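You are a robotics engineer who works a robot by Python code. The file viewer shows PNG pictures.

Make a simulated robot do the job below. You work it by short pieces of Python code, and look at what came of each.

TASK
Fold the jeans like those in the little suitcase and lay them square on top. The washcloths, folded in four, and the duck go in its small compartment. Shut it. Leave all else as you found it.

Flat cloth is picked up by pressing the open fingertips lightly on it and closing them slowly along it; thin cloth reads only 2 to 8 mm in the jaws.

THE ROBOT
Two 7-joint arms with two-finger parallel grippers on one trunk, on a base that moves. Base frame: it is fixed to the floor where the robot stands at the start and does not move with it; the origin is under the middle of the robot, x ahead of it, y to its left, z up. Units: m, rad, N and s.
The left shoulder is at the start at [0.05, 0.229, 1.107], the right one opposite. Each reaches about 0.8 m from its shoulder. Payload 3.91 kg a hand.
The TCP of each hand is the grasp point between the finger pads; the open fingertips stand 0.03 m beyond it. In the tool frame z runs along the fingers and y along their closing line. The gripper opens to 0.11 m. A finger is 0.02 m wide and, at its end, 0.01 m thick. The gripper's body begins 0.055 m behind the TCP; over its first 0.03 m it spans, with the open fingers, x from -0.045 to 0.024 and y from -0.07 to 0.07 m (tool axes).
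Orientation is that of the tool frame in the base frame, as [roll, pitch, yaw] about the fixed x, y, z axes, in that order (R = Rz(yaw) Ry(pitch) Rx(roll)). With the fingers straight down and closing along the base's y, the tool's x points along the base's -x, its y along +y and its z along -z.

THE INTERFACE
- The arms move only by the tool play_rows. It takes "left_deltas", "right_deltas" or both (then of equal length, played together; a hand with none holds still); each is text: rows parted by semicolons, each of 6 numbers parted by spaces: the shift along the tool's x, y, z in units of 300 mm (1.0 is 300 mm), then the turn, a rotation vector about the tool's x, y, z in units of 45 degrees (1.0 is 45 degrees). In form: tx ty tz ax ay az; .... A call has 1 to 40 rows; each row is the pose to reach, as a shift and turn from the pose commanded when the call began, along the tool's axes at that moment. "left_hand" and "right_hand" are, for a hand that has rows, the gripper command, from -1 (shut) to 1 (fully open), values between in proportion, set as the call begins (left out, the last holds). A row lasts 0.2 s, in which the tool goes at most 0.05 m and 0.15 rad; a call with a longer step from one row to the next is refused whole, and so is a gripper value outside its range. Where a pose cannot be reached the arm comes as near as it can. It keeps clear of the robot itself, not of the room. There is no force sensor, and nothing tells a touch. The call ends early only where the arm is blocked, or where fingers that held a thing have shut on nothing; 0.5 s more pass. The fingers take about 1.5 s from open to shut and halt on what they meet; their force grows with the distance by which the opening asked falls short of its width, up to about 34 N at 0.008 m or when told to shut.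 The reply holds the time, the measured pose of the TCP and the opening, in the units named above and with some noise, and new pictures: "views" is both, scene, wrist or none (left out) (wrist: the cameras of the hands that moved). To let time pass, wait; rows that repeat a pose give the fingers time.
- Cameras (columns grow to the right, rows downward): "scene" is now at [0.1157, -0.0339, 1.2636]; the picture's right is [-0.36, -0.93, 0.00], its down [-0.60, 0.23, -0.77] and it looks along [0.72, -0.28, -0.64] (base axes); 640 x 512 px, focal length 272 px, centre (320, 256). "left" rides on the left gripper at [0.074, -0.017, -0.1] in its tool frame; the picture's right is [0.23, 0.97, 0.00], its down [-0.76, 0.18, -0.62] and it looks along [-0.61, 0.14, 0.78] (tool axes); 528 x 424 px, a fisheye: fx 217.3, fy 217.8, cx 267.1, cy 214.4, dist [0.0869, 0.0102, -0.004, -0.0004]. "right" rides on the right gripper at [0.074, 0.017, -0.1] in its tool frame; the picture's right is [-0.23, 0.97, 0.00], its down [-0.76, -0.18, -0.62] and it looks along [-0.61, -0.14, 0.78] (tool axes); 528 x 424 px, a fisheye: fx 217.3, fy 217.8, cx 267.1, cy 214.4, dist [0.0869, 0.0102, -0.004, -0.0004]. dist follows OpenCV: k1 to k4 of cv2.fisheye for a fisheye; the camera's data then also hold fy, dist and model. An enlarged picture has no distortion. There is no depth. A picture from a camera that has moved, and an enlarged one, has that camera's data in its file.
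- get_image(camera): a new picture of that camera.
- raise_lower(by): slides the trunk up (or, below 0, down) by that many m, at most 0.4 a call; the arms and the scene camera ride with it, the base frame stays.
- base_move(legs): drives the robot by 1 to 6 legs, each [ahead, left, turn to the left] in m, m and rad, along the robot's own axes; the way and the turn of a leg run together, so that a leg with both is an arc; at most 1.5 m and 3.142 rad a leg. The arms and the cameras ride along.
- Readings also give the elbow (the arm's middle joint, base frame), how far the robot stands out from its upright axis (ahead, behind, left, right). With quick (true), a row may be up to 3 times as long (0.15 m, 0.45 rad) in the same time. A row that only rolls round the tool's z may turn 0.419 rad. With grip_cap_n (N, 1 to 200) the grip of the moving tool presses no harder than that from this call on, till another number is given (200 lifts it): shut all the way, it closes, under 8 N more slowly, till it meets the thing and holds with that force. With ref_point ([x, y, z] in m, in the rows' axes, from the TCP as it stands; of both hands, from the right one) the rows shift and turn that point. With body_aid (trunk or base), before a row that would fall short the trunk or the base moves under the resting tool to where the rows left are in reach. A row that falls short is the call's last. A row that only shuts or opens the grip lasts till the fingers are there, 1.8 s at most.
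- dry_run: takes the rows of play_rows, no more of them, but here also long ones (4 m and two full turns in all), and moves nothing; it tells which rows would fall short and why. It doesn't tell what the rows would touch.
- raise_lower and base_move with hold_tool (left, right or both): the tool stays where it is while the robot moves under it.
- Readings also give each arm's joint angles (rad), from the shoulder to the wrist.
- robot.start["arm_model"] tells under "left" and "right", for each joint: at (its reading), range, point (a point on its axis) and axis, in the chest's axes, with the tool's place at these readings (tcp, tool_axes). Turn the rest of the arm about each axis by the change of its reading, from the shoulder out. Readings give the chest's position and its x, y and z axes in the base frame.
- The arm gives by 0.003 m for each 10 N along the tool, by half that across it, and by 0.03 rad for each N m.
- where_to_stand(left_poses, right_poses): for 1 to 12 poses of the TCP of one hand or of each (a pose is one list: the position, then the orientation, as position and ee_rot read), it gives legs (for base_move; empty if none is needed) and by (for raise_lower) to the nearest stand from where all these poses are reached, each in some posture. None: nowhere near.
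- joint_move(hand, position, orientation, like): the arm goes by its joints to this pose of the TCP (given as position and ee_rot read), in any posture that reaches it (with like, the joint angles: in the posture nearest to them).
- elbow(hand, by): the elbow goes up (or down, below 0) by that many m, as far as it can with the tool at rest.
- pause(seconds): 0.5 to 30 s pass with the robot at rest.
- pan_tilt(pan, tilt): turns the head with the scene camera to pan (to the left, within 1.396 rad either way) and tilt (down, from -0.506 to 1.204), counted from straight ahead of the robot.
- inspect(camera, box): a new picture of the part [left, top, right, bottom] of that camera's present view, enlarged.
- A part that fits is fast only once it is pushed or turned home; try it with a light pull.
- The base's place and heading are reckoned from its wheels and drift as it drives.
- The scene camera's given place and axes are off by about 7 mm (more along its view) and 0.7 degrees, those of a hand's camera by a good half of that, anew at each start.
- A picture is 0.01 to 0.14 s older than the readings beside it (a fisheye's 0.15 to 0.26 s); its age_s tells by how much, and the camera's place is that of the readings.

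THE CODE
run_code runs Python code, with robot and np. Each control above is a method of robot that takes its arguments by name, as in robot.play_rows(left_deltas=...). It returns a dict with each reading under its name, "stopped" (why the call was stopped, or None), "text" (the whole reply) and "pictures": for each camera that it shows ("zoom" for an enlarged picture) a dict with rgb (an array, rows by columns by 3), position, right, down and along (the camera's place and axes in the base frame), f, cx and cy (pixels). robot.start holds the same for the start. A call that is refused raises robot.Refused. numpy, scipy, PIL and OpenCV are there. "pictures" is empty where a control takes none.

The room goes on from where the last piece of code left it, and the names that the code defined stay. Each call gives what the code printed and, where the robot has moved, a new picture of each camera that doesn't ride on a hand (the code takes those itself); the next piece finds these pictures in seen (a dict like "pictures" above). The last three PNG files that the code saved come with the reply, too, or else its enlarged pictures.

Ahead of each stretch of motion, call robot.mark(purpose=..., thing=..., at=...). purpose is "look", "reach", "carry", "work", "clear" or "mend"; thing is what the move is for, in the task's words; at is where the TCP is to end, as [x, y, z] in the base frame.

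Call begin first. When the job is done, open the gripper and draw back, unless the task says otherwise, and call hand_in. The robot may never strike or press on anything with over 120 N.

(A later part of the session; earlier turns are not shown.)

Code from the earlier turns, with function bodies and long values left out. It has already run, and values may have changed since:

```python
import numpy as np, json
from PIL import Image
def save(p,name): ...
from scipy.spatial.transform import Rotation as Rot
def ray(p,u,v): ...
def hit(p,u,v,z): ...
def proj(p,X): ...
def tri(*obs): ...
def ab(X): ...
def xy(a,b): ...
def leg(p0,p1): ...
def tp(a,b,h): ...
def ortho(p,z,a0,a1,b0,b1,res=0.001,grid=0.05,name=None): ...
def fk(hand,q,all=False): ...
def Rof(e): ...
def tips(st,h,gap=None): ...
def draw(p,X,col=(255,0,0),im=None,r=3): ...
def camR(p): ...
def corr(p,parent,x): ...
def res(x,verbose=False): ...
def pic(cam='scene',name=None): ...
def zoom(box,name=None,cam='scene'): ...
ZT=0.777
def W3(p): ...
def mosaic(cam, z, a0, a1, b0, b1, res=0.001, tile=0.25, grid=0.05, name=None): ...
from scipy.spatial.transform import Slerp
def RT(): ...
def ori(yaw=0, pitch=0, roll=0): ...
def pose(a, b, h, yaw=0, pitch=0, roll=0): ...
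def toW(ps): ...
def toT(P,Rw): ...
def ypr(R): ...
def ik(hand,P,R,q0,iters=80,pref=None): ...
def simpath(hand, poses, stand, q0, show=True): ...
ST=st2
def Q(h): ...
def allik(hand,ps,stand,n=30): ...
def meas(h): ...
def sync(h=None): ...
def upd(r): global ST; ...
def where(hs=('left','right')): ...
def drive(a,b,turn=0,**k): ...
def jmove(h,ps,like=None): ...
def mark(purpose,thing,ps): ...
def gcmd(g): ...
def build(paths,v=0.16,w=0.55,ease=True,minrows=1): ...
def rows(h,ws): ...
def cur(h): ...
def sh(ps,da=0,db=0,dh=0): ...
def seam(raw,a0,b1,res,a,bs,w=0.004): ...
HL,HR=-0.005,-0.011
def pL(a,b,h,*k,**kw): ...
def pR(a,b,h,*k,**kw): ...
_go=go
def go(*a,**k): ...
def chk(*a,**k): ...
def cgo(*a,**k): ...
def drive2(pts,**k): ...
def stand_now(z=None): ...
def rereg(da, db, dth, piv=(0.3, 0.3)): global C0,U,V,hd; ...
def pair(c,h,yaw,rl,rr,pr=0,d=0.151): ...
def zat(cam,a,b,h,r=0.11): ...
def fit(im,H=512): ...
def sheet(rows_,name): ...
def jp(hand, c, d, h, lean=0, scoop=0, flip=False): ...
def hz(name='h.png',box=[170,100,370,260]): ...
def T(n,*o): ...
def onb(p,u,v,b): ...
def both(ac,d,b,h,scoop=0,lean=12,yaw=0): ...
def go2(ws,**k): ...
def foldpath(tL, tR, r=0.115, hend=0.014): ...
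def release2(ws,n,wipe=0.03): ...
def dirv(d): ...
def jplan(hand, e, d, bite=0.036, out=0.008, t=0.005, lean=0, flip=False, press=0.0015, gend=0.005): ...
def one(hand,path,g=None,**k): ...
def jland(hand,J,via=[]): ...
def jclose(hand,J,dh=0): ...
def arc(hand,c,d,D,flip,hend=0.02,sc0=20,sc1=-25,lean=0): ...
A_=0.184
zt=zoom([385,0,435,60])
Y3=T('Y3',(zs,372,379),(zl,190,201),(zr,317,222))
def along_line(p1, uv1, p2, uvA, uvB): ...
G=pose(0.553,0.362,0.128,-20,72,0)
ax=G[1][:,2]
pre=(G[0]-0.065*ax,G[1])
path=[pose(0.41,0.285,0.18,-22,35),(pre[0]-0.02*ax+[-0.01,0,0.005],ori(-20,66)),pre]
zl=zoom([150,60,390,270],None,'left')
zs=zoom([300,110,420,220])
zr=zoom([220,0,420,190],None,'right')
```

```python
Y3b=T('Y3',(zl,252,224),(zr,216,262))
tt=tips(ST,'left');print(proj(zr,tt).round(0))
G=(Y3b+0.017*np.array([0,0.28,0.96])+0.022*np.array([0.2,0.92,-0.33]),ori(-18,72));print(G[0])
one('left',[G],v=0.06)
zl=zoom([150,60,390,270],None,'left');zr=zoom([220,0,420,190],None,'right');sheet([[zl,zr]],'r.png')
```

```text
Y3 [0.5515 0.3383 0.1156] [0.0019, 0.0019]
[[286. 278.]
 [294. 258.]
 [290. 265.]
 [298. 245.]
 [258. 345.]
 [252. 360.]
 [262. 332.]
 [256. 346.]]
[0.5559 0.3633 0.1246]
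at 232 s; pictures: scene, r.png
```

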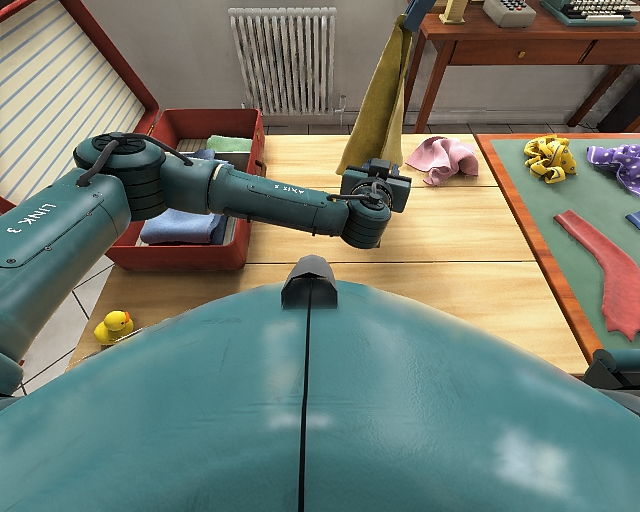

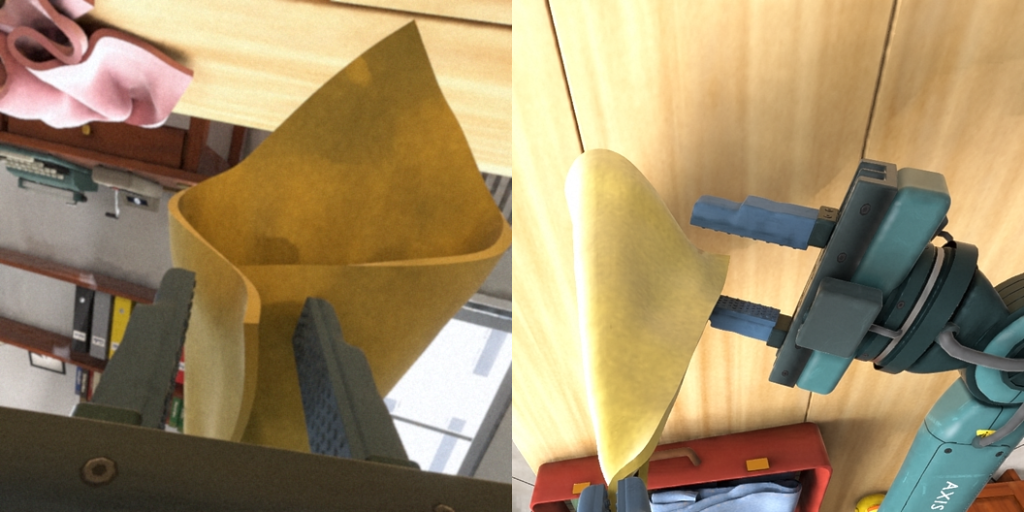

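```python
mark('work','yellow washcloth',pL(0.44,0.35,0.015,-90))
one('left',[cur('left')],0.0,hold=3);where(['left'])
assert 0.0015<ST['left_finger_gap']<0.006
def mix(p,q,t): return (p[0]*(1-t)+q[0]*t,Slerp([0,1],Rot.from_matrix([p[1],q[1]]))(t).as_matrix())
def bothY(ac,d,b,h,scoop=0,ll=10,lr=-35,yaw=0):
    u=dirv(yaw);c=np.array([ac,b]);return jp('left',c-u*d/2,90+yaw,h,ll,scoop),jp('right',c+u*d/2,90+yaw,h,lr,scoop,True)
E=bothY(0.55,0.2,0.39,0.30)
Lp=[pose(0.505,0.345,0.165,-40,52,0),pose(0.455,0.36,0.235,-68,28,0),E[0]]
Rp=[pR(0.575,0.40,0.345,30,8,-12),pR(0.615,0.395,0.33,-30,-15,-12),E[1]]
for l_,r_ in zip(Lp,Rp): print(np.linalg.norm(l_[0]-r_[0]))
st_=(0.55,-0.174,1.122)
simpath('left',[cur('left')]+Lp+[bothY(0.55,0.22,0.195,0.1,10)[0],bothY(0.55,0.22,0.34,0.014,-22)[0]],st_,Q('left'));simpath('right',[cur('right')]+Rp+[bothY(0.55,0.22,0.195,0.1,10)[1],bothY(0.55,0.22,0.34,0.014,-22)[1]],st_,Q('right'));
```

```text
left tip [0.5561 0.3634 0.1241] ypr [-18.5  71.9   0.3] gap 0.0032 | off cmd mm [ 0.2  0.1 -0.6] rot [-0.1  0.1 -0.2] q [ 1.32  0.06 -1.81  1.67 -0.01 -1.31  1.72]
chest [ 0.426  -0.1736  1.122 ] turn 0.2 t 233.8
0.19101308855677923
0.18406792224611
0.20008997975910733
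l [0.5559 0.3633 0.1246] [-18.  72.   0.] err 0.0000 [ 1.35  0.45 -1.86  1.98 -0.1  -1.23  1.75] elb [0.2  0.16 0.28]
l [0.505 0.345 0.165] [-40.  52.  -0.] err 0.0001 [ 1.83  0.73 -2.03  2.07  0.74 -0.6   1.17] elb [0.13 0.11 0.4 ]
l [0.455 0.36  0.235] [-68.  28.   0.] err 0.0000 [ 2.07  0.64 -2.01  1.59  2.15 -0.99 -0.42] elb [0.15 0.11 0.46]
l [0.45  0.39  0.295] [-90.  10.   0.] err 0.0000 [ 2.05  0.32 -1.92  1.05  2.19 -1.54 -0.9 ] elb [0.24 0.14 0.48]
l [0.44  0.195 0.095] [-90.  10.  10.] err 0.0000 [ 2.05  0.66 -2.24  2.27  1.45 -0.89  0.01] elb [0.14 0.11 0.45]
l [0.44  0.34  0.009] [-90.  10. -22.] err 0.0000 [ 1.52  0.24 -2.03  0.88  2.2  -1.42 -1.11] elb [0.26 0.18 0.32]
r [0.56  0.4   0.334] [90. 20. -8.] err 0.0000 [ 1.81  0.23 -1.3   1.04  1.74 -1.61 -0.67] elb [0.83 0.17 0.42]
r [0.575 0.4   0.334] [ 30.   8. -12.] err 0.0001 [ 1.96  0.03 -1.54  0.92  1.6  -1.79  0.36] elb [0.77 0.16 0.46]
r [0.615 0.395 0.319] [-30. -15. -12.] err 0.0547 [ 2.05 -0.16 -2.52  0.42  2.75 -1.96  0.91] elb [0.72 0.15 0.47]
r [0.65  0.39  0.289] [-90. -35.   0.] err 0.0001 [ 2.14  0.48 -2.2   1.18  2.72 -1.21  1.95] elb [0.91 0.12 0.49]
r [0.66  0.195 0.089] [-90. -35.  10.] err 0.0001 [ 2.05  0.94 -2.43  2.28  1.53 -0.41  2.83] elb [1.02 0.05 0.42]
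r [0.66  0.34  0.003] [-90. -35. -22.] err 0.0001 [ 1.41  0.38 -1.96  0.84  2.48 -1.36  1.65] elb [0.88 0.17 0.29]
at 234 s; pictures: scene
```

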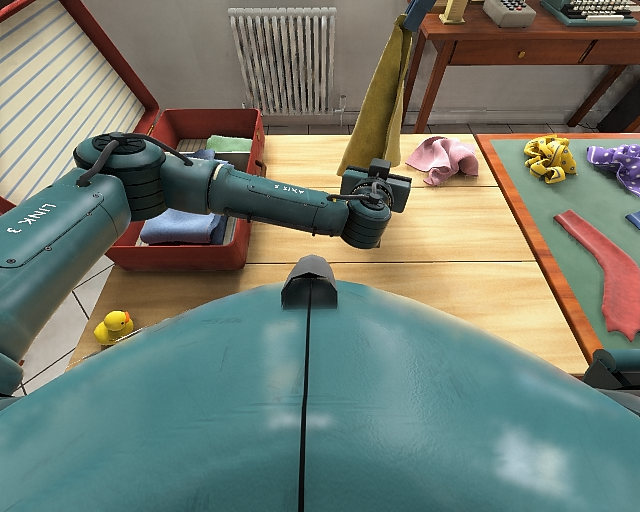

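```python
def oriW(yaw,ta=0,tb=0):
    # ta>0: wrist toward +a ; tb>0: fingers point toward +b
    return Rot.from_euler('x',tb,degrees=True).as_matrix()@Rot.from_euler('y',ta,degrees=True).as_matrix()@ori(yaw)
def wR(a,b,h,*k): return (np.array([a,b,h+HR]),oriW(*k))
def wL(a,b,h,*k): return (np.array([a,b,h+HL]),oriW(*k))
def bothY(ac,d,b,h,scoop=0,yaw=0):
    u=dirv(yaw);c=np.array([ac,b]);return wL(*(c-u*d/2),h,-90+yaw,-10,scoop),wR(*(c+u*d/2),h,-90+yaw,28,scoop)
E=bothY(0.55,0.2,0.39,0.29)
Lp=[pose(0.505,0.345,0.165,-40,52,0),pose(0.455,0.36,0.235,-68,28,0),E[0]]
Rp=[wR(0.58,0.395,0.345,30,23,7),wR(0.62,0.39,0.33,-30,26,4),E[1]]
simpath('right',[cur('right')]+Rp+[bothY(0.55,0.22,0.205,0.1,6)[1],bothY(0.55,0.22,0.34,0.014,-22)[1]],st_,Q('right'))
r=drive2([(0.55,-0.176,0)],hold_tool='both');where()
r=cgo(Lp,Rp,v=0.12,w=0.68);where()
zs=zoom([210,20,440,220],'s.png');hz(box=[150,30,390,260])
```

```text
r [0.56  0.4   0.334] [90. 20. -8.] err 0.0000 [ 1.81  0.23 -1.3   1.04  1.74 -1.61 -0.67] elb [0.83 0.17 0.42]
r [0.58  0.395 0.334] [29. 17. 17.] err 0.0001 [ 1.81  0.31 -1.32  1.1   1.82 -1.58  0.31] elb [0.86 0.17 0.42]
r [0.62  0.39  0.319] [-27.  -9.  25.] err 0.0002 [ 1.79  0.44 -1.36  1.16  1.92 -1.56  1.31] elb [0.89 0.16 0.41]
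r [0.65  0.39  0.279] [-90. -28.   0.] err 0.0001 [ 1.75  0.52 -1.45  1.17  2.02 -1.51  2.27] elb [0.92 0.15 0.4 ]
r [0.66  0.205 0.089] [-87. -28.   7.] err 0.0001 [ 1.45  1.01 -1.67  2.19  1.52 -0.96  2.69] elb [1.03 0.06 0.32]
r [0.66  0.34  0.003] [-101.  -26.  -25.] err 0.0000 [ 1.3   0.44 -1.63  0.95  2.09 -1.39  2.05] elb [0.89 0.15 0.27]
left tip [0.5551 0.3638 0.1248] ypr [-18.3  71.9   0.3] gap 0.0032 | off cmd mm [0. 0. 0.] rot [0. 0. 0.] q [ 1.36  0.45 -1.87  1.98 -0.09 -1.23  1.76]
right tip [0.5585 0.3999 0.3338] ypr [89.9 20.  -8.2] gap 0.0040 | off cmd mm [0. 0. 0.] rot [0. 0. 0.] q [ 1.81  0.22 -1.31  1.03  1.73 -1.6  -0.67]
chest [ 0.5494 -0.1757  1.123 ] turn -0.1 t 237.2
Traceback (most recent call last):
  File "code108", line 14, in <module>
    r=cgo(Lp,Rp,v=0.12,w=0.68);where()
  File "code49", line 14, in cgo
    chk(*a,**k);return go(*a,**k)
    ~~~^^^^^^^^
  File "code49", line 12, in chk
    if 'every row is in reach' not in t: raise RuntimeError(t)
                                         ^^^^^^^^^^^^^^^^^^^^^
RuntimeError: right hand would fall short: row 24 (row 24: joint 7 at its end (1 is at the shoulder); short by 0.0 m and 0.908 rad; another posture of the arm reaches the last pose; with body_aid the robot looks for a place from which the rows are in reach)
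at 237 s; pictures: scene
```

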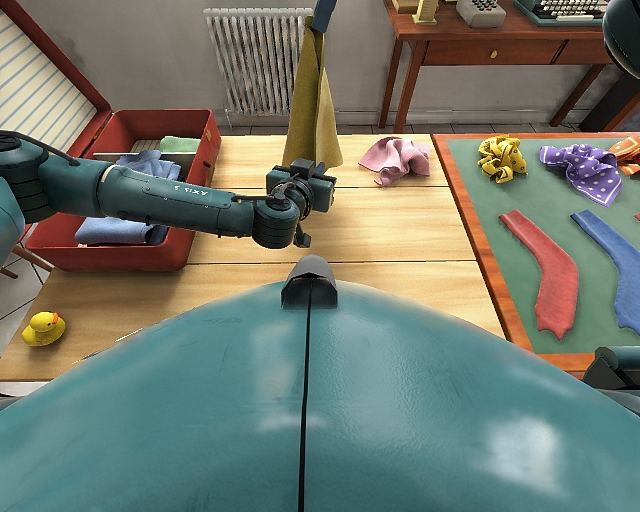

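```python
r=cgo(Lp[:2],Rp[:2],v=0.12,w=0.68)
r=cgo(Lp[2:],Rp[2:],v=0.12,w=0.68);where()
zs=zoom([210,20,440,220],'s.png');hz(box=[150,30,390,260])
```

```text
left tip [0.4502 0.39   0.2851] ypr [-89.9  10.    0.3] gap 0.0030 | off cmd mm [ 0.2 -0.   0.1] rot [ 0.3 -0.   0.1] q [ 2.04  0.34 -1.92  1.08  2.18 -1.51 -0.89]
right tip [0.6503 0.3897 0.2785] ypr [-90.  -27.9  -0.1] gap 0.0040 | off cmd mm [ 0.3 -0.3 -0.5] rot [-0.1 -0.1  0.1] q [ 1.74  0.51 -1.44  1.16  2.01 -1.52  2.26]
chest [ 0.5497 -0.1756  1.1227] turn -0.1 t 243.8
at 244 s; pictures: scene, s.png, h.png
```

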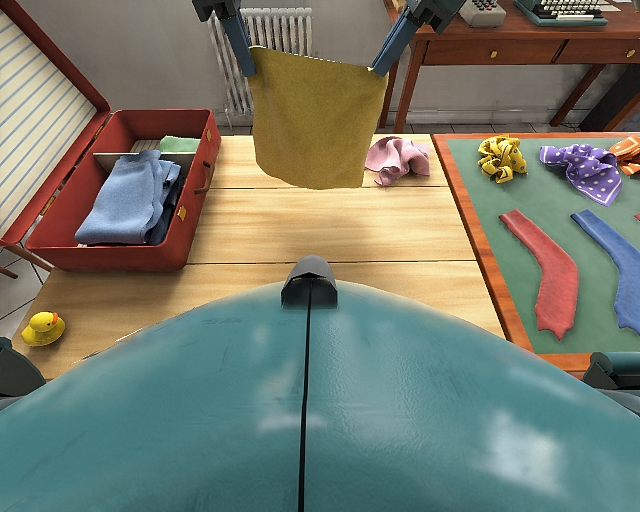

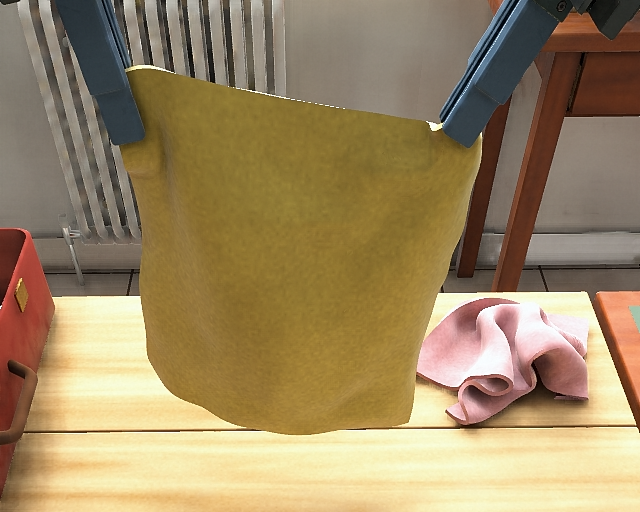

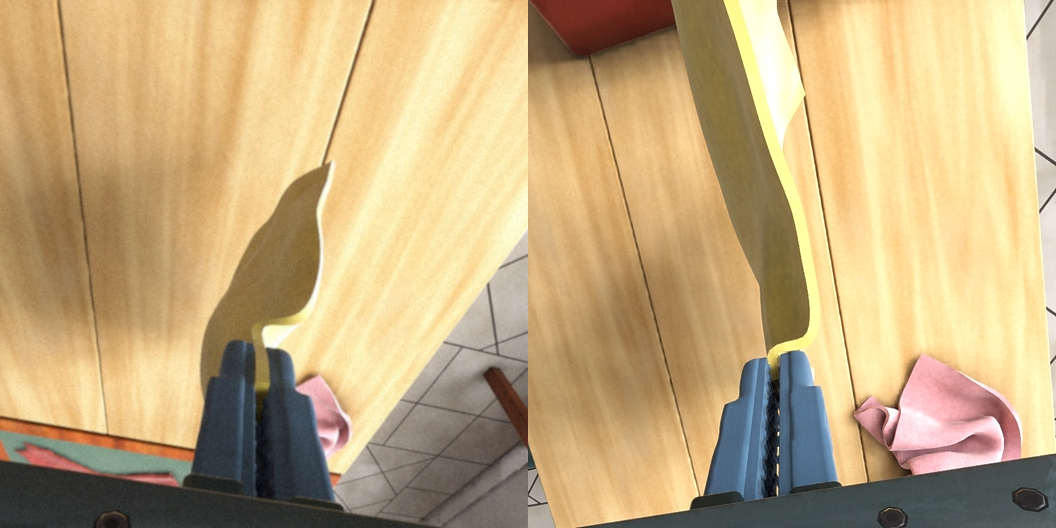

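```python
def bothY(ac,d,b,h,scoop=0,yaw=0,dl=0.018):
    u=dirv(yaw);c=np.array([ac,b]);return wL(*(c-u*d/2),h-dl,-90+yaw,-10,scoop),wR(*(c+u*d/2),h,-90+yaw,28,scoop)
r=go2([bothY(0.55,0.208,0.40,0.255,0),bothY(0.55,0.21,0.345,0.215,4),bothY(0.55,0.21,0.28,0.195,6),bothY(0.55,0.21,0.235,0.155,7),bothY(0.55,0.21,0.207,0.108,7)],v=[0.08,0.11,0.11,0.1,0.08]);where()
def tri3(a0,a1,b0,b1,h=0.0,res=0.0006,name='o1.png'):
    m0=mosaic('scene',ZT+h,a0,a1,b0,b1,res=res,tile=0.2)[0];m1=mosaic('left',ZT-0.002+h,a0,a1,b0,b1,res=res,tile=0.2)[0];m2=mosaic('right',ZT-0.008+h,a0,a1,b0,b1,res=res,tile=0.2)[0]
    Image.fromarray(np.hstack([m0,m1,m2])).save(name)
tri3(0.37,0.75,0.15,0.45)
```

```text
left tip [0.4452 0.2069 0.0853] ypr [-91.1   9.9   7.1] gap 0.0030 | off cmd mm [ 0.2 -0.1  0.3] rot [0.  0.1 0.2] q [ 1.98  0.65 -2.19  2.17  1.53 -0.91 -0.11]
right tip [0.6553 0.2064 0.0977] ypr [-86.2 -27.6   7.9] gap 0.0040 | off cmd mm [ 0.3 -0.6  0.7] rot [-0.  -0.2  0.1] q [ 1.48  1.   -1.66  2.19  1.51 -0.97  2.71]
chest [ 0.5495 -0.1755  1.1225] turn -0.1 t 249.0
at 249 s; pictures: scene, o1.png
```

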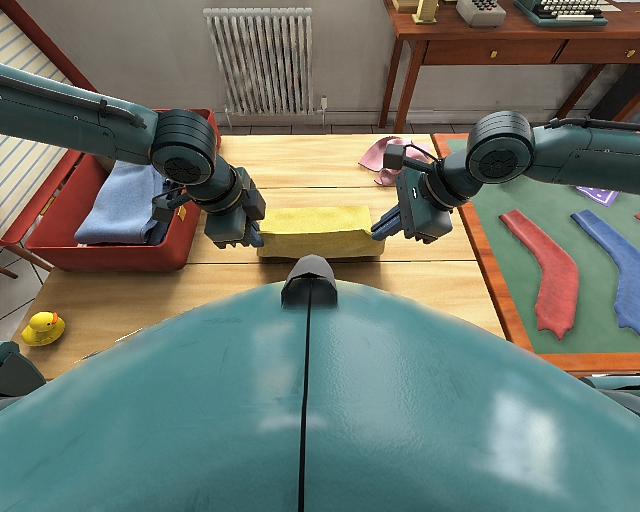

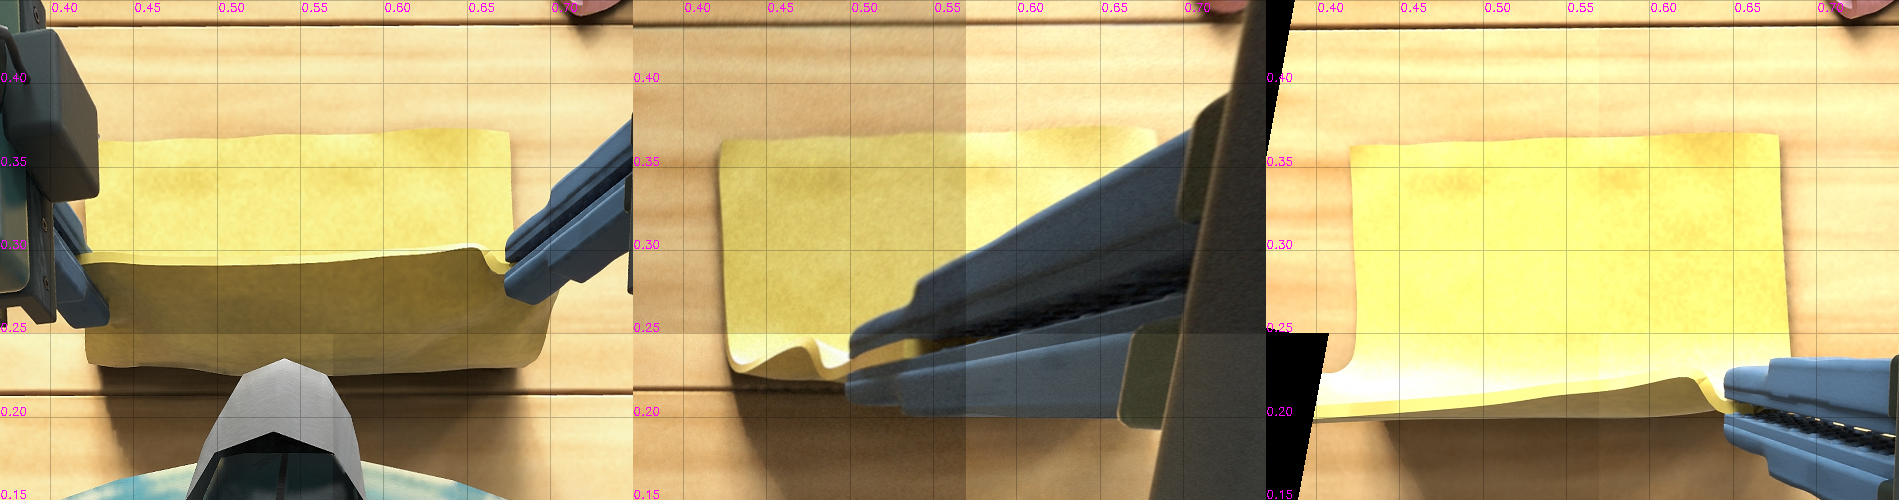

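```python
ws=[]
for back,hf,sc in ((1.0,0.95,2),(0.48,0.78,-8),(0.13,0.40,-16),(0.0,0,-22)):
    rl,rr=0.098,0.116
    ws.append((wL(0.440,0.334-back*rl,max(hf*rl,0.015),-90,-10,sc),wR(0.651,0.356-back*rr,max(hf*rr,0.018),-89,26,sc)))
r=go2(ws,v=[0.08,0.11,0.1,0.06]);where()
m0=mosaic('scene',ZT+0.003,0.37,0.75,0.15,0.45,res=0.0006,tile=0.2,name='o1.png')[0];hz(box=[130,40,410,260])
```

```text
left tip [0.4403 0.3341 0.0113] ypr [-86.4   9.3 -22.2] gap 0.0030 | off cmd mm [0.3 0.1 1.3] rot [ 0.1 -0.  -0.1] q [ 1.52  0.28 -2.    0.94  2.17 -1.4  -1.01]
right tip [0.651  0.3551 0.0079] ypr [-99.2 -24.3 -23.7] gap 0.0040 | off cmd mm [-0.  -0.9  0.9] rot [ 0.1 -0.1  0.1] q [ 1.3   0.33 -1.58  0.79  2.03 -1.47  2.01]
chest [ 0.5496 -0.1759  1.123 ] turn -0.1 t 251.8
at 252 s; pictures: scene, o1.png, h.png
```

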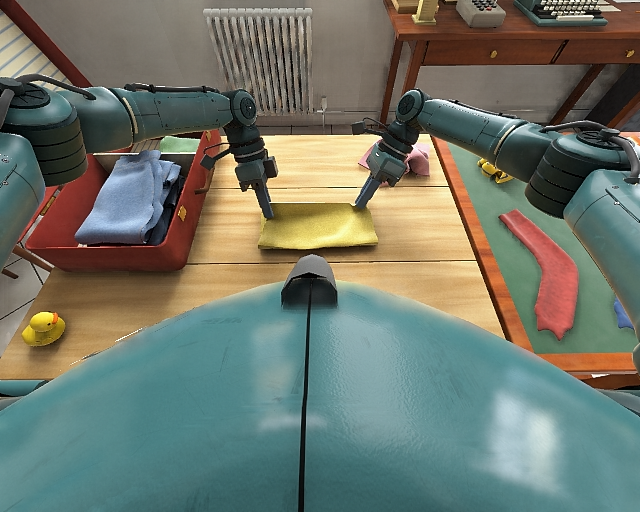

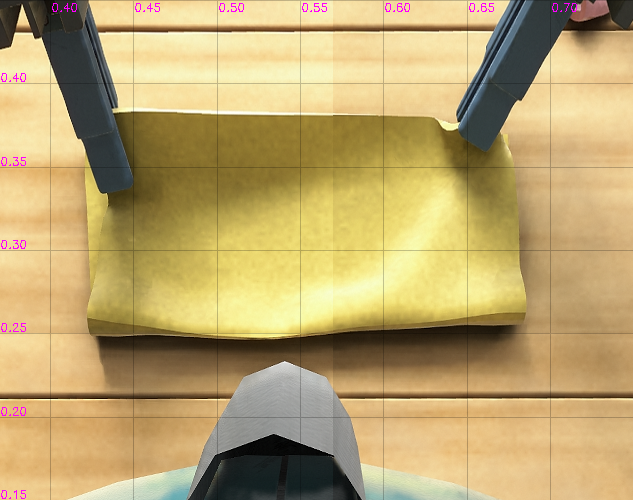

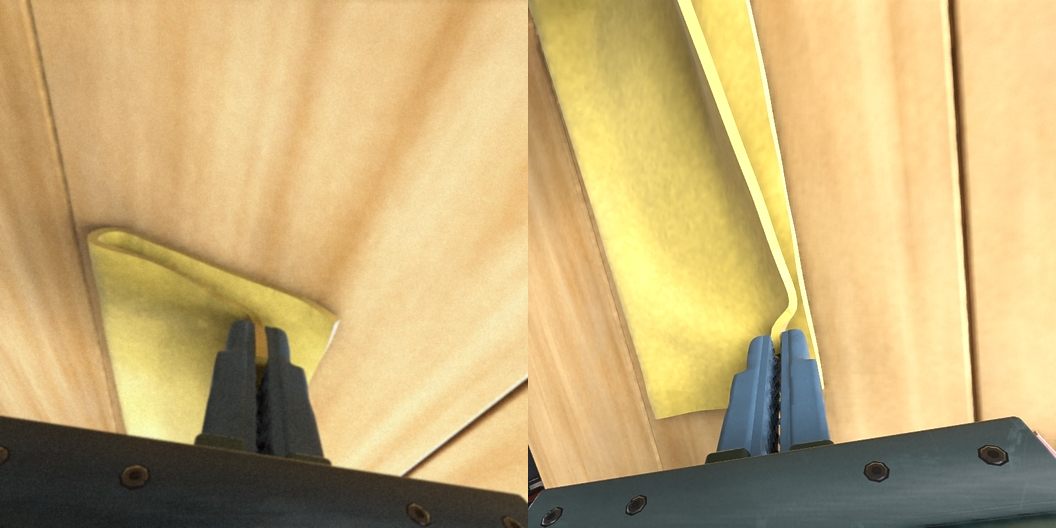

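```python
mark('clear','yellow washcloth',wR(0.67,0.40,0.09,-89,15,0))
r=cgo([wL(0.440,0.345,0.02,-90,-9,-16)],[wR(0.651,0.366,0.022,-89,24,-15)],gl=0.036,gr=0.036,v=0.03,hold=1)
r=cgo([wL(0.440,0.39,0.021,-90,-8,-6),wL(0.44,0.395,0.08,-85,-6,0)],[wR(0.655,0.40,0.024,-89,20,-6),wR(0.67,0.40,0.09,-80,15,0)],v=[0.07,0.11]);where()
tri3(0.37,0.75,0.18,0.45,0.003)
```

```text
left tip [0.4399 0.3948 0.075 ] ypr [-85.1   6.   -0.5] gap 0.0360 | off cmd mm [-0.1 -0.2 -0. ] rot [ 0.  -0.  -0.1] q [ 1.74  0.33 -2.09  1.17  2.   -1.16 -0.78]
right tip [0.671  0.3996 0.0789] ypr [-79.8 -14.5   2.7] gap 0.0360 | off cmd mm [ 1.  -0.4 -0.1] rot [ 0.1 -0.3 -0.1] q [ 1.53  0.47 -1.69  1.16  1.8  -1.27  2.05]
chest [ 0.5498 -0.1757  1.1236] turn -0.1 t 254.9
at 255 s; pictures: scene, o1.png
```

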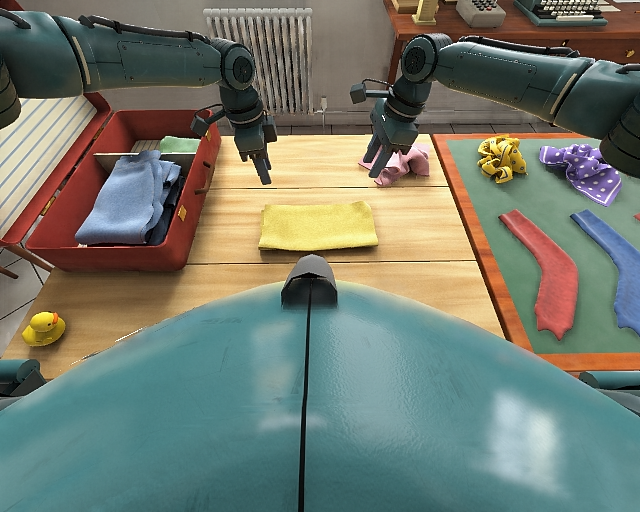

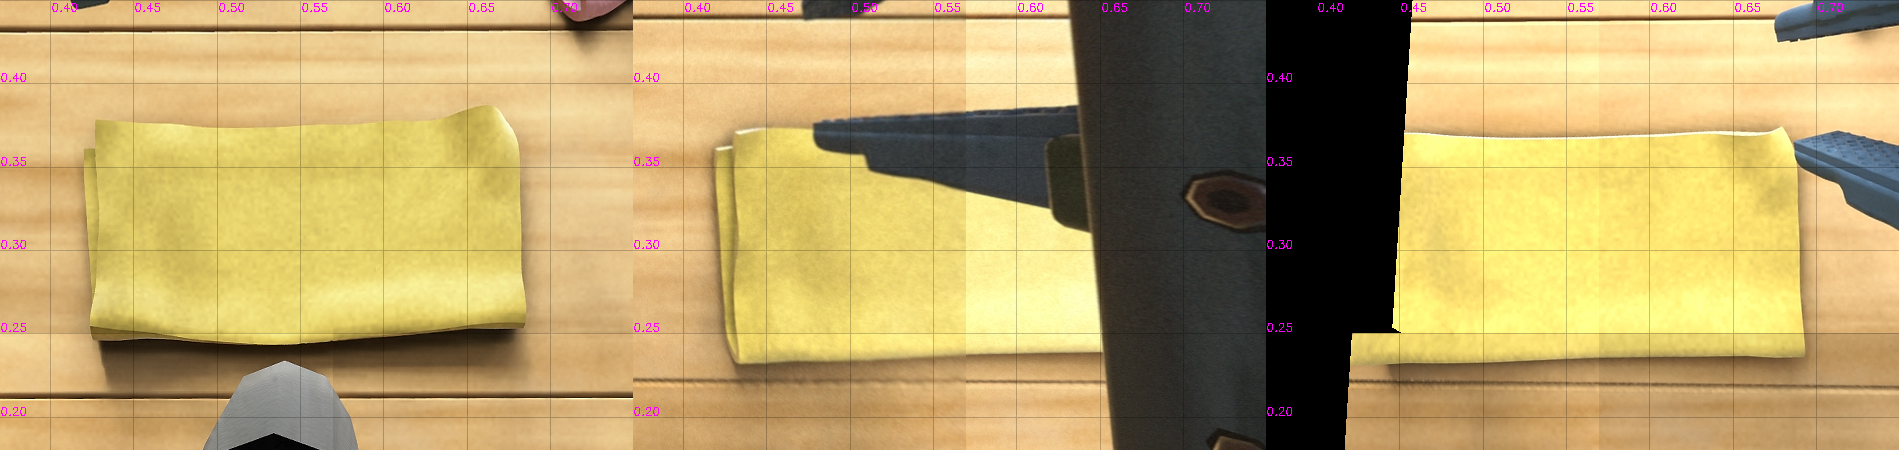

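```python
J=jplan('left',(0.683,0.308),181,bite=0.032,out=0.009,t=0.006)
J=[(g,jp('left',p[0][:2],181,p[0][2]-HL,0,min(13,-ypr(p[1])[2]*-1))) for g,p in J];print([(round(g,3),p[0],ypr(p[1]).round(0)) for g,p in J])
mark('reach','yellow washcloth',J[0][1])
Lw=[pL(0.55,0.35,0.11,-42,2,3),sh(J[0][1],-0.012,0,0.06),sh(J[0][1],dh=0.025),J[0][1]]
Rw=[pR(0.78,0.35,0.16,-40,-5,3),pR(0.89,0.30,0.18,0),pR(0.90,0.295,0.18,3),pR(0.905,0.29,0.18,5)]
print(_go(Lw+[J[1][1],J[2][1]],Rw+Rw[-1:]*2,dry=True))
r=cgo(Lw,Rw,gl=J[0][0],v=[0.18,0.18,0.1,0.04],w=0.68);where(['left'])
z1=zoom([170,100,370,260],None,'left');zr2=zat('right',0.67,0.31,0,0.07);sheet([[z1,zr2['rgb'][::-1,::-1]]],'r.png')
```

```text
[(0.041, array([ 0.6714,  0.3078, -0.0029]), array([1., 0., 7.])), (0.021, array([ 0.661 ,  0.3076, -0.0026]), array([ 1.,  0., 12.])), (0.005, array([ 0.6534,  0.3075, -0.0012]), array([ 1.,  0., 13.]))]
every row is in reach
left tip [ 0.6716  0.3075 -0.0014] ypr [0.8 0.1 6.7] gap 0.0412 | off cmd mm [ 0.2 -0.3  1.5] rot [ 0.1 -0.  -0.2] q [ 1.45 -0.38 -1.98  0.69  1.73 -1.36  1.1 ]
chest [ 0.5495 -0.1758  1.1227] turn -0.1 t 258.6
at 259 s; pictures: scene, r.png
```

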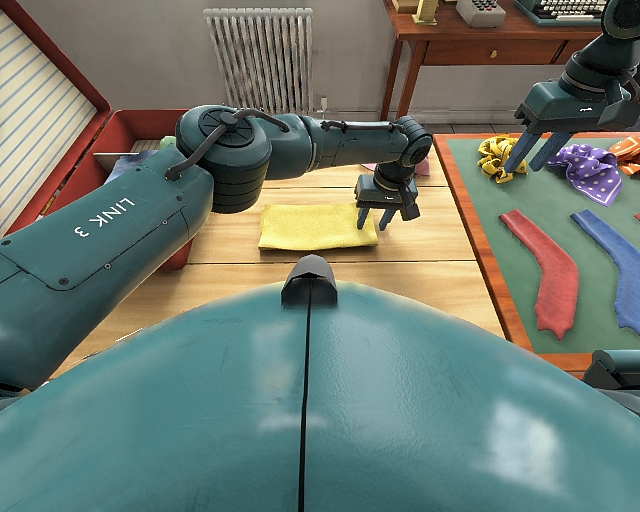

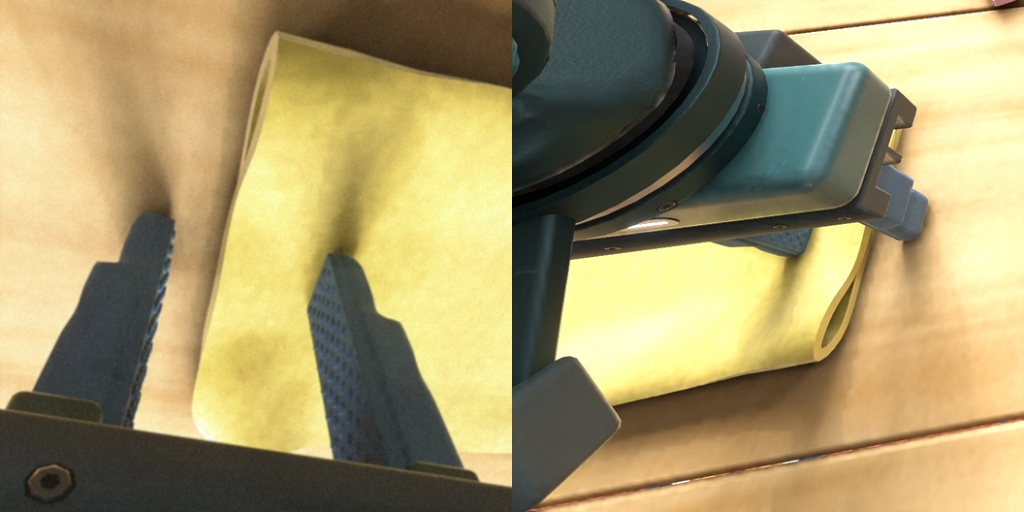

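```python
mark('work','yellow washcloth',jp('left',(0.452,0.305),180,0.026,0,-48))
jclose('left',J)
assert ST['left_finger_gap']>0.005
def fold2(a0,a1,b0,b1,d=180):
    m=(a0+a1)/2;r=(a0-a1)/2;out=[]
    for f,hf,sc in ((0.89,0.40,12),(0.52,0.85,2),(0.04,1.03,-12),(-0.52,0.88,-28),(-0.87,0.55,-40),(-1.0,0.26,-48)):
        out.append(jp('left',(m+f*r,b0+(b1-b0)*(1-f)/2),d,hf*r,0,sc))
    return out
F=fold2(0.653,0.452,0.3075,0.305,181)
one('left',F,v=[0.08,0.11,0.11,0.11,0.1,0.06]);where(['left'])
z2=zoom([130,60,410,280],None,'left');zs=zoom([210,150,360,280]);sheet([[z2,zs]],'r.png')
```

```text
left tip [0.654  0.307  0.0018] ypr [ 0.9  0.  13.2] gap 0.0060 | off cmd mm [ 0.6 -0.5  3. ] rot [-0.   0.2 -0.1] q [ 1.35 -0.4  -1.75  0.62  1.42 -1.55  1.08]
chest [ 0.5495 -0.1763  1.124 ] turn -0.1 t 260.4
left tip [0.452  0.305  0.0208] ypr [  1.1   0.  -48. ] gap 0.0038 | off cmd mm [-0.  -0.  -0.3] rot [-0.   0.   0.1] q [ 0.95  0.81 -1.25  1.55  1.91 -0.94  0.42]
chest [ 0.5496 -0.1756  1.123 ] turn -0.1 t 264.0
at 264 s; pictures: scene, r.png
```

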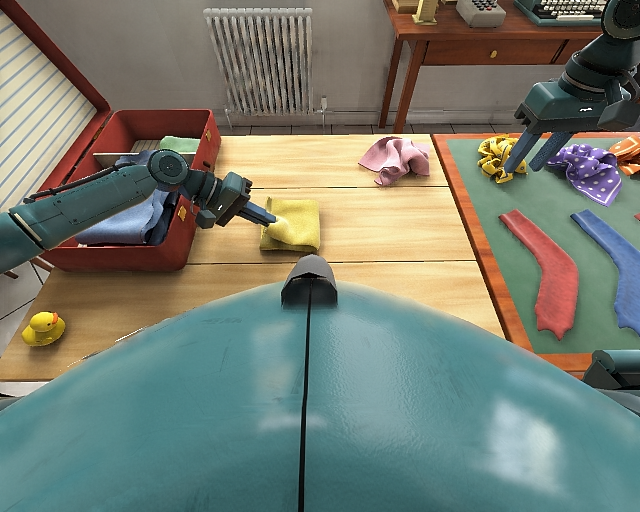

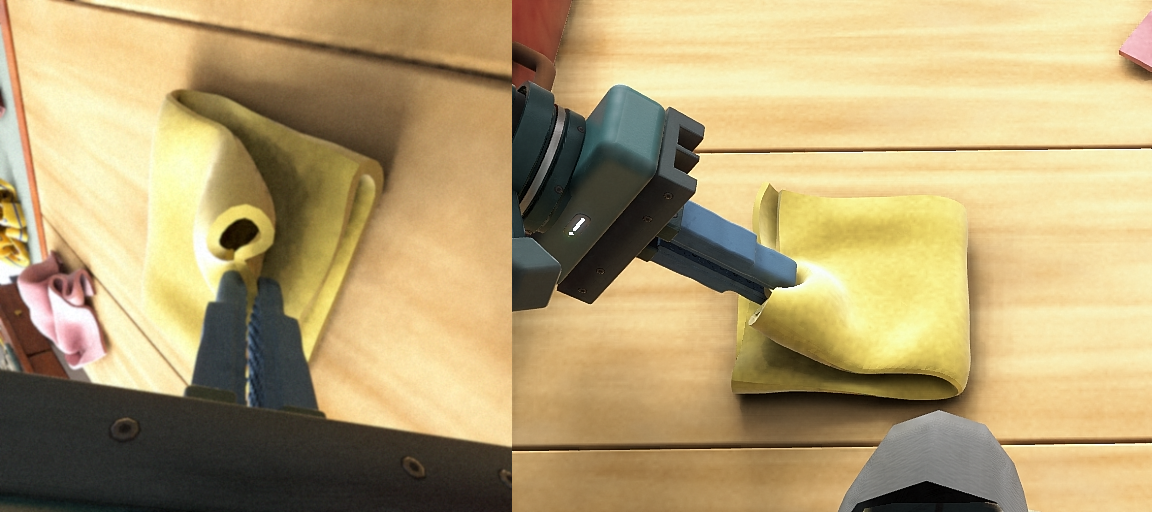

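```python
mark('clear','yellow washcloth',jp('left',(0.405,0.305),181,0.075,0,-32))
one('left',[jp('left',(0.465,0.305),181,0.041,0,-48)],0.05,v=0.04,hold=1)
zs1=zoom([210,150,360,280])
one('left',[jp('left',(0.42,0.305),181,0.05,0,-45),jp('left',(0.405,0.305),181,0.075,0,-32)],v=0.08);where(['left'])
z2=zoom([130,60,410,280],None,'left');zs=zoom([230,170,350,280]);sheet([[zs1,z2,zs]],'r.png')
```

```text
left tip [0.4048 0.3048 0.0697] ypr [  1.    0.  -32.1] gap 0.0498 | off cmd mm [-0.2 -0.2 -0.3] rot [ 0.  -0.1  0. ] q [ 1.18  0.89 -1.32  1.68  1.74 -1.16  0.69]
chest [ 0.5495 -0.1755  1.1229] turn -0.1 t 266.3
at 266 s; pictures: scene, r.png
```

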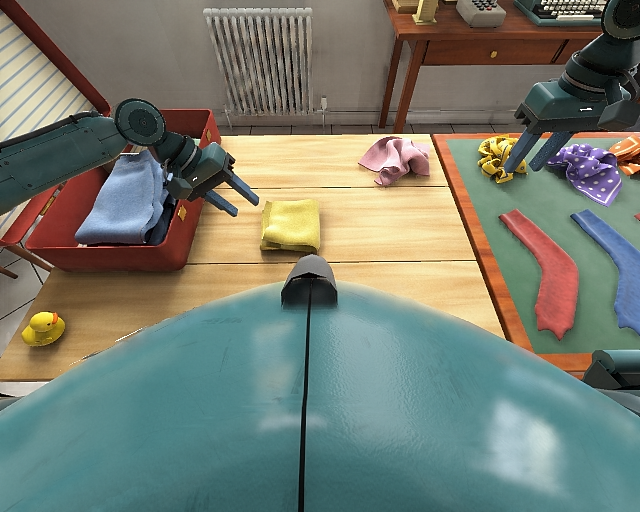

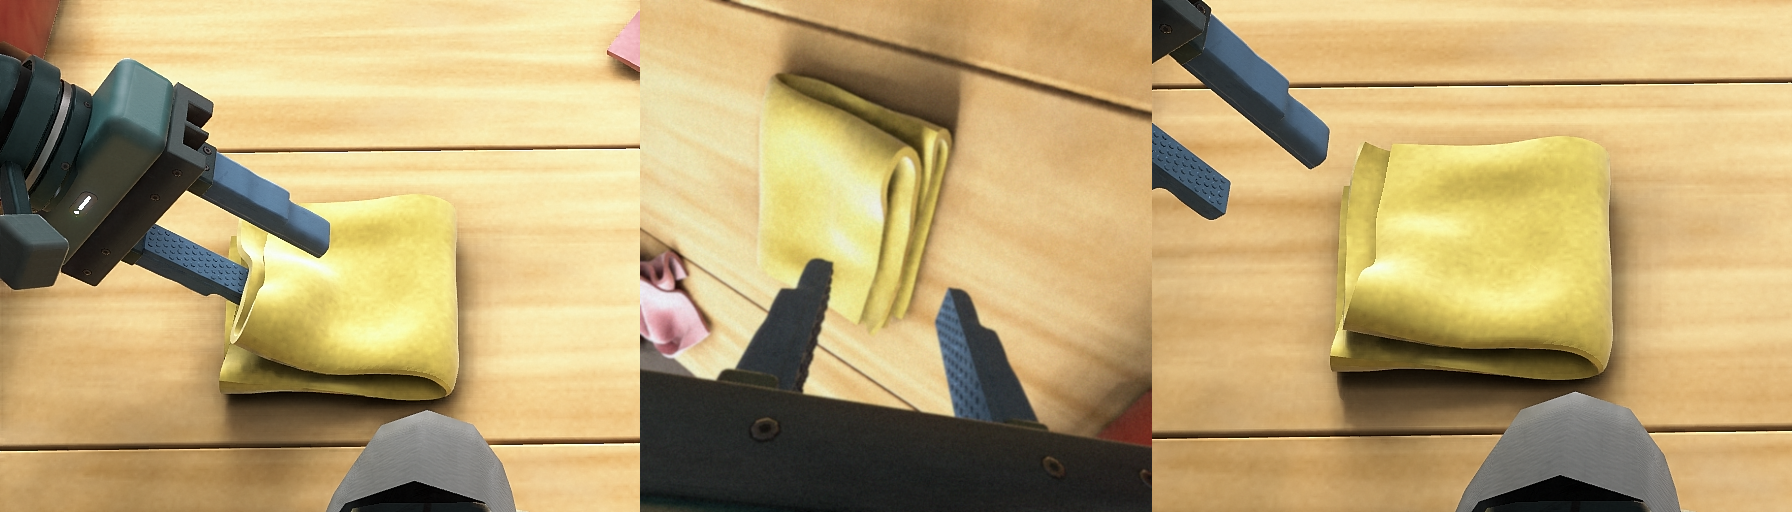

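```python
m0=mosaic('scene',ZT+0.01,0.38,0.6,0.2,0.42,res=0.0005,tile=0.22,name='o1.png')
P_=[jp('left',(A_,0.53),90,0.195,0,40,True),jp('left',(A_,0.565),90,0.145,0,42,True),jp('left',(A_,0.574),90,0.11,0,41,True),jp('left',(A_,0.557),90,0.08,0,36,True),jp('left',(A_,0.54),90,0.06,0,32,True),jp('left',(A_,0.546),90,0.074,0,32,True)]
simpath('left',[pL(0.4,0.35,0.15,45,0,-30)]+P_,stand_now(),Q('left'))
J=jplan('left',(0.424,0.31),1,bite=0.047,out=0.009,t=0.012,flip=True,gend=0.012)
mark('reach','yellow washcloth',J[0][1])
one('left',[sh(J[0][1],-0.004,0,0.04),J[0][1]],J[0][0],v=[0.1,0.05]);where(['left'])
z1=zoom([150,80,390,270],None,'left');zs=zoom([210,170,340,280]);sheet([[z1,zs]],'r.png')
```

```text
l [0.4   0.35  0.145] [ 45.   0. -30.] err 0.0000 [ 1.37  0.89 -1.34  1.86  1.38 -1.15  1.75] elb [0.09 0.08 0.31]
l [0.184 0.53  0.19 ] [ 90.   0. -40.] err 0.0000 [ 1.44  0.82 -1.28  1.16  1.17 -1.05  1.94] elb [0.11 0.1  0.32]
l [0.184 0.565 0.14 ] [ 90.  -0. -42.] err 0.0000 [ 1.36  0.7  -1.29  0.95  1.16 -0.89  1.86] elb [0.14 0.12 0.3 ]
l [0.184 0.574 0.105] [ 90.   0. -41.] err 0.0000 [ 1.32  0.63 -1.28  0.81  1.19 -0.83  1.79] elb [0.15 0.13 0.29]
l [0.184 0.557 0.075] [ 90.   0. -36.] err 0.0000 [ 1.29  0.63 -1.29  0.81  1.21 -0.88  1.78] elb [0.16 0.13 0.28]
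l [0.184 0.54  0.055] [ 90.   0. -32.] err 0.0000 [ 1.27  0.64 -1.3   0.83  1.22 -0.93  1.78] elb [0.15 0.13 0.27]
l [0.184 0.546 0.069] [ 90.   0. -32.] err 0.0000 [ 1.3   0.62 -1.29  0.79  1.23 -0.95  1.76] elb [0.16 0.13 0.28]
left tip [0.4437 0.3106 0.0023] ypr [  1.    0.  -10.3] gap 0.0558 | off cmd mm [0.3 0.2 1.6] rot [ 0.  -0.4  0. ] q [ 1.24  0.59 -1.51  1.57  1.4  -1.3   0.99]
chest [ 0.5496 -0.1758  1.123 ] turn -0.1 t 268.3
at 268 s; pictures: scene, o1.png, r.png
```

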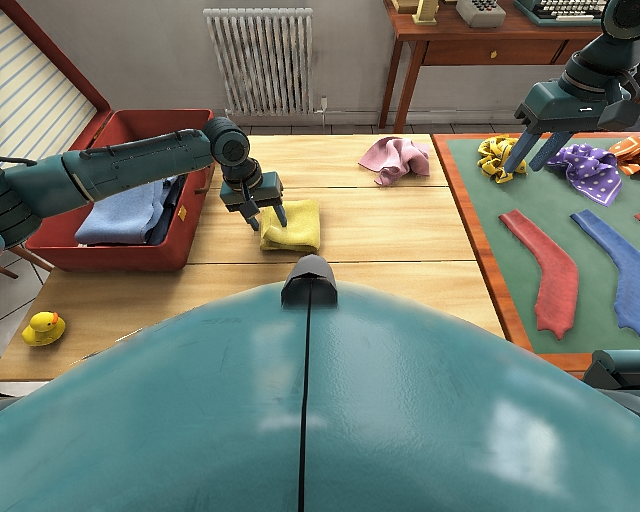

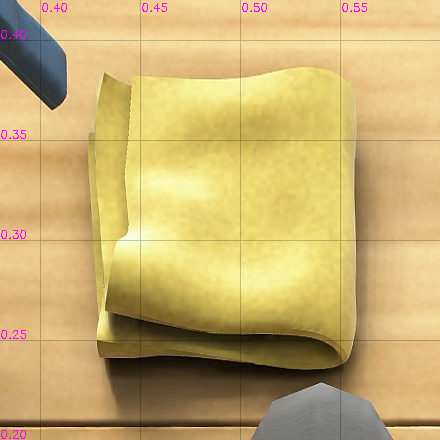

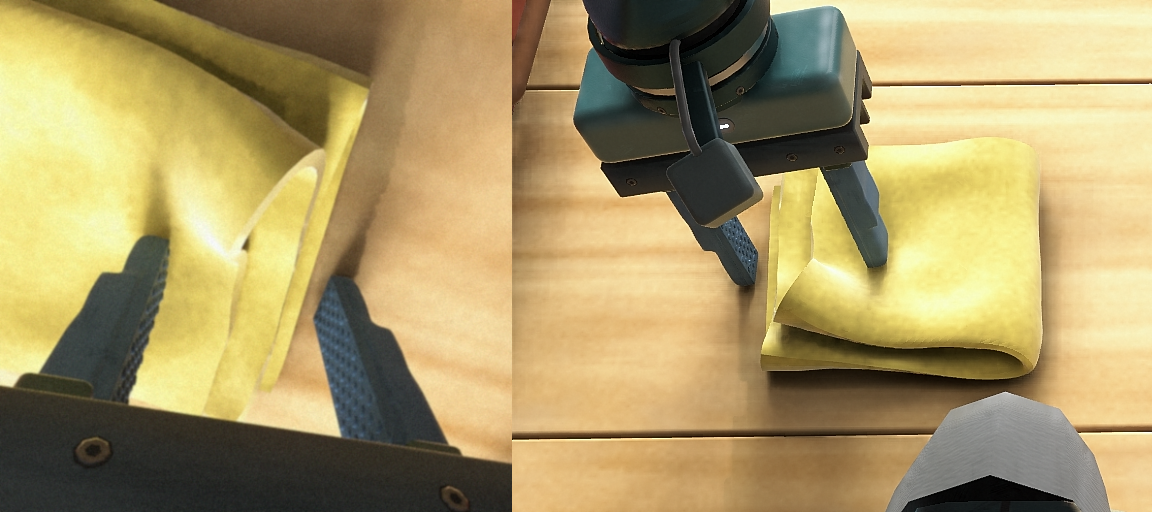

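```python
mark('carry','yellow washcloth',P_[4])
jclose('left',J,0.001)
assert ST['left_finger_gap']>0.009
one('left',[jp('left',(0.478,0.312),1,0.05,0,24,True),jp('left',(0.46,0.34),20,0.15,0,28,True),jp('left',(0.33,0.43),58,0.205,0,35,True),P_[0]],v=[0.08,0.14,0.18,0.15],w=0.68);where(['left'])
z1=zoom([120,20,440,280],None,'left');zs=zoom([110,50,260,180]);sheet([[z1,zs]],'r.png')
m1=mosaic('left',ZT+0.02,0.0,0.35,0.42,0.72,res=0.0006,tile=0.18,name='o1.png')
```

```text
left tip [0.4659 0.3109 0.0068] ypr [  0.7   0.1 -21.6] gap 0.0096 | off cmd mm [0.4 0.1 2.5] rot [ 0.1 -0.2 -0.3] q [ 1.19  0.63 -1.45  1.57  1.49 -1.16  0.9 ]
chest [ 0.5497 -0.176   1.1233] turn -0.1 t 270.5
left tip [0.184  0.5302 0.1901] ypr [ 90.1   0.1 -39.9] gap 0.0086 | off cmd mm [-0.   0.2  0.1] rot [-0.1  0.1  0.1] q [ 1.44  0.82 -1.3   1.17  1.18 -1.05  1.95]
chest [ 0.5495 -0.1754  1.1225] turn -0.1 t 274.5
at 275 s; pictures: scene, r.png, o1.png
```

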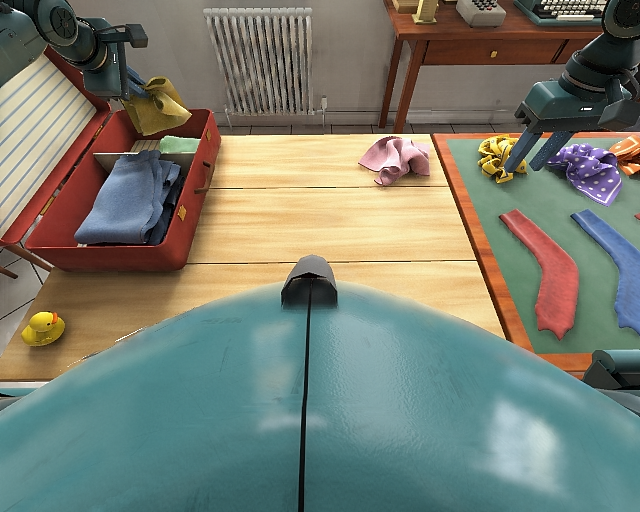

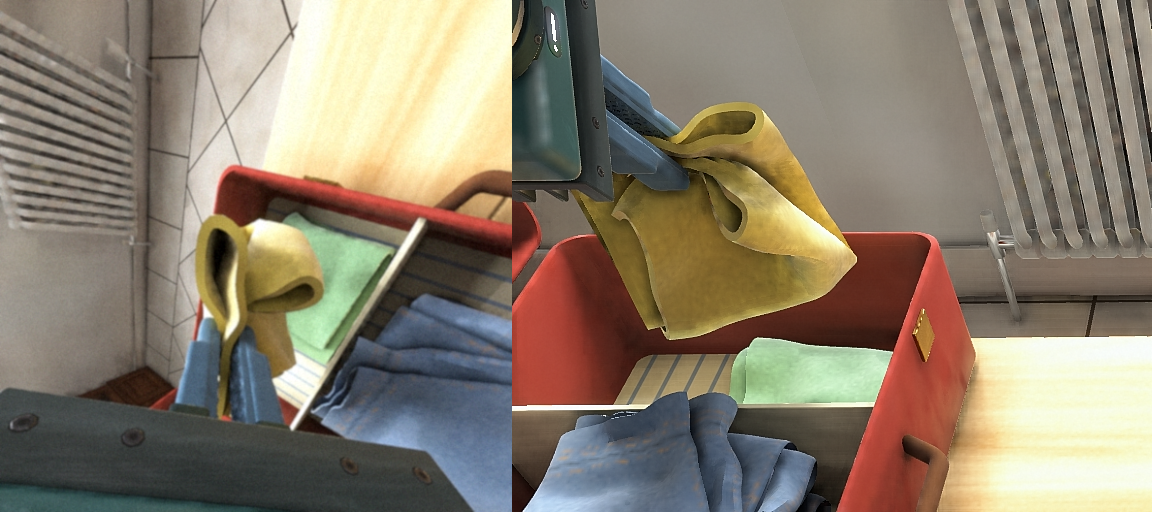

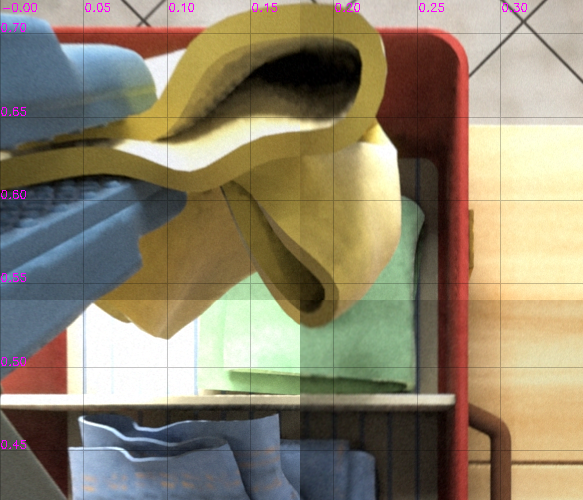

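```python
A_=0.187
P_=[jp('left',(A_,0.572),90,0.15,0,43,True),jp('left',(A_,0.584),90,0.115,0,43,True),jp('left',(A_,0.565),90,0.08,0,37,True),jp('left',(A_,0.544),90,0.056,0,32,True)]
one('left',P_,v=[0.09,0.07,0.06,0.05]);where(['left'])
z0=zoom([120,20,440,280],None,'left');zs=zoom([100,80,250,200]);sheet([[z0,zs]],'r.png')
```

```text
left tip [0.1871 0.5441 0.0513] ypr [ 89.9  -0.1 -32.1] gap 0.0084 | off cmd mm [0.1 0.1 0.3] rot [ 0.1 -0.1 -0.1] q [ 1.28  0.62 -1.31  0.79  1.23 -0.91  1.77]
chest [ 0.5494 -0.1756  1.1234] turn -0.1 t 279.0
at 279 s; pictures: scene, r.png
```

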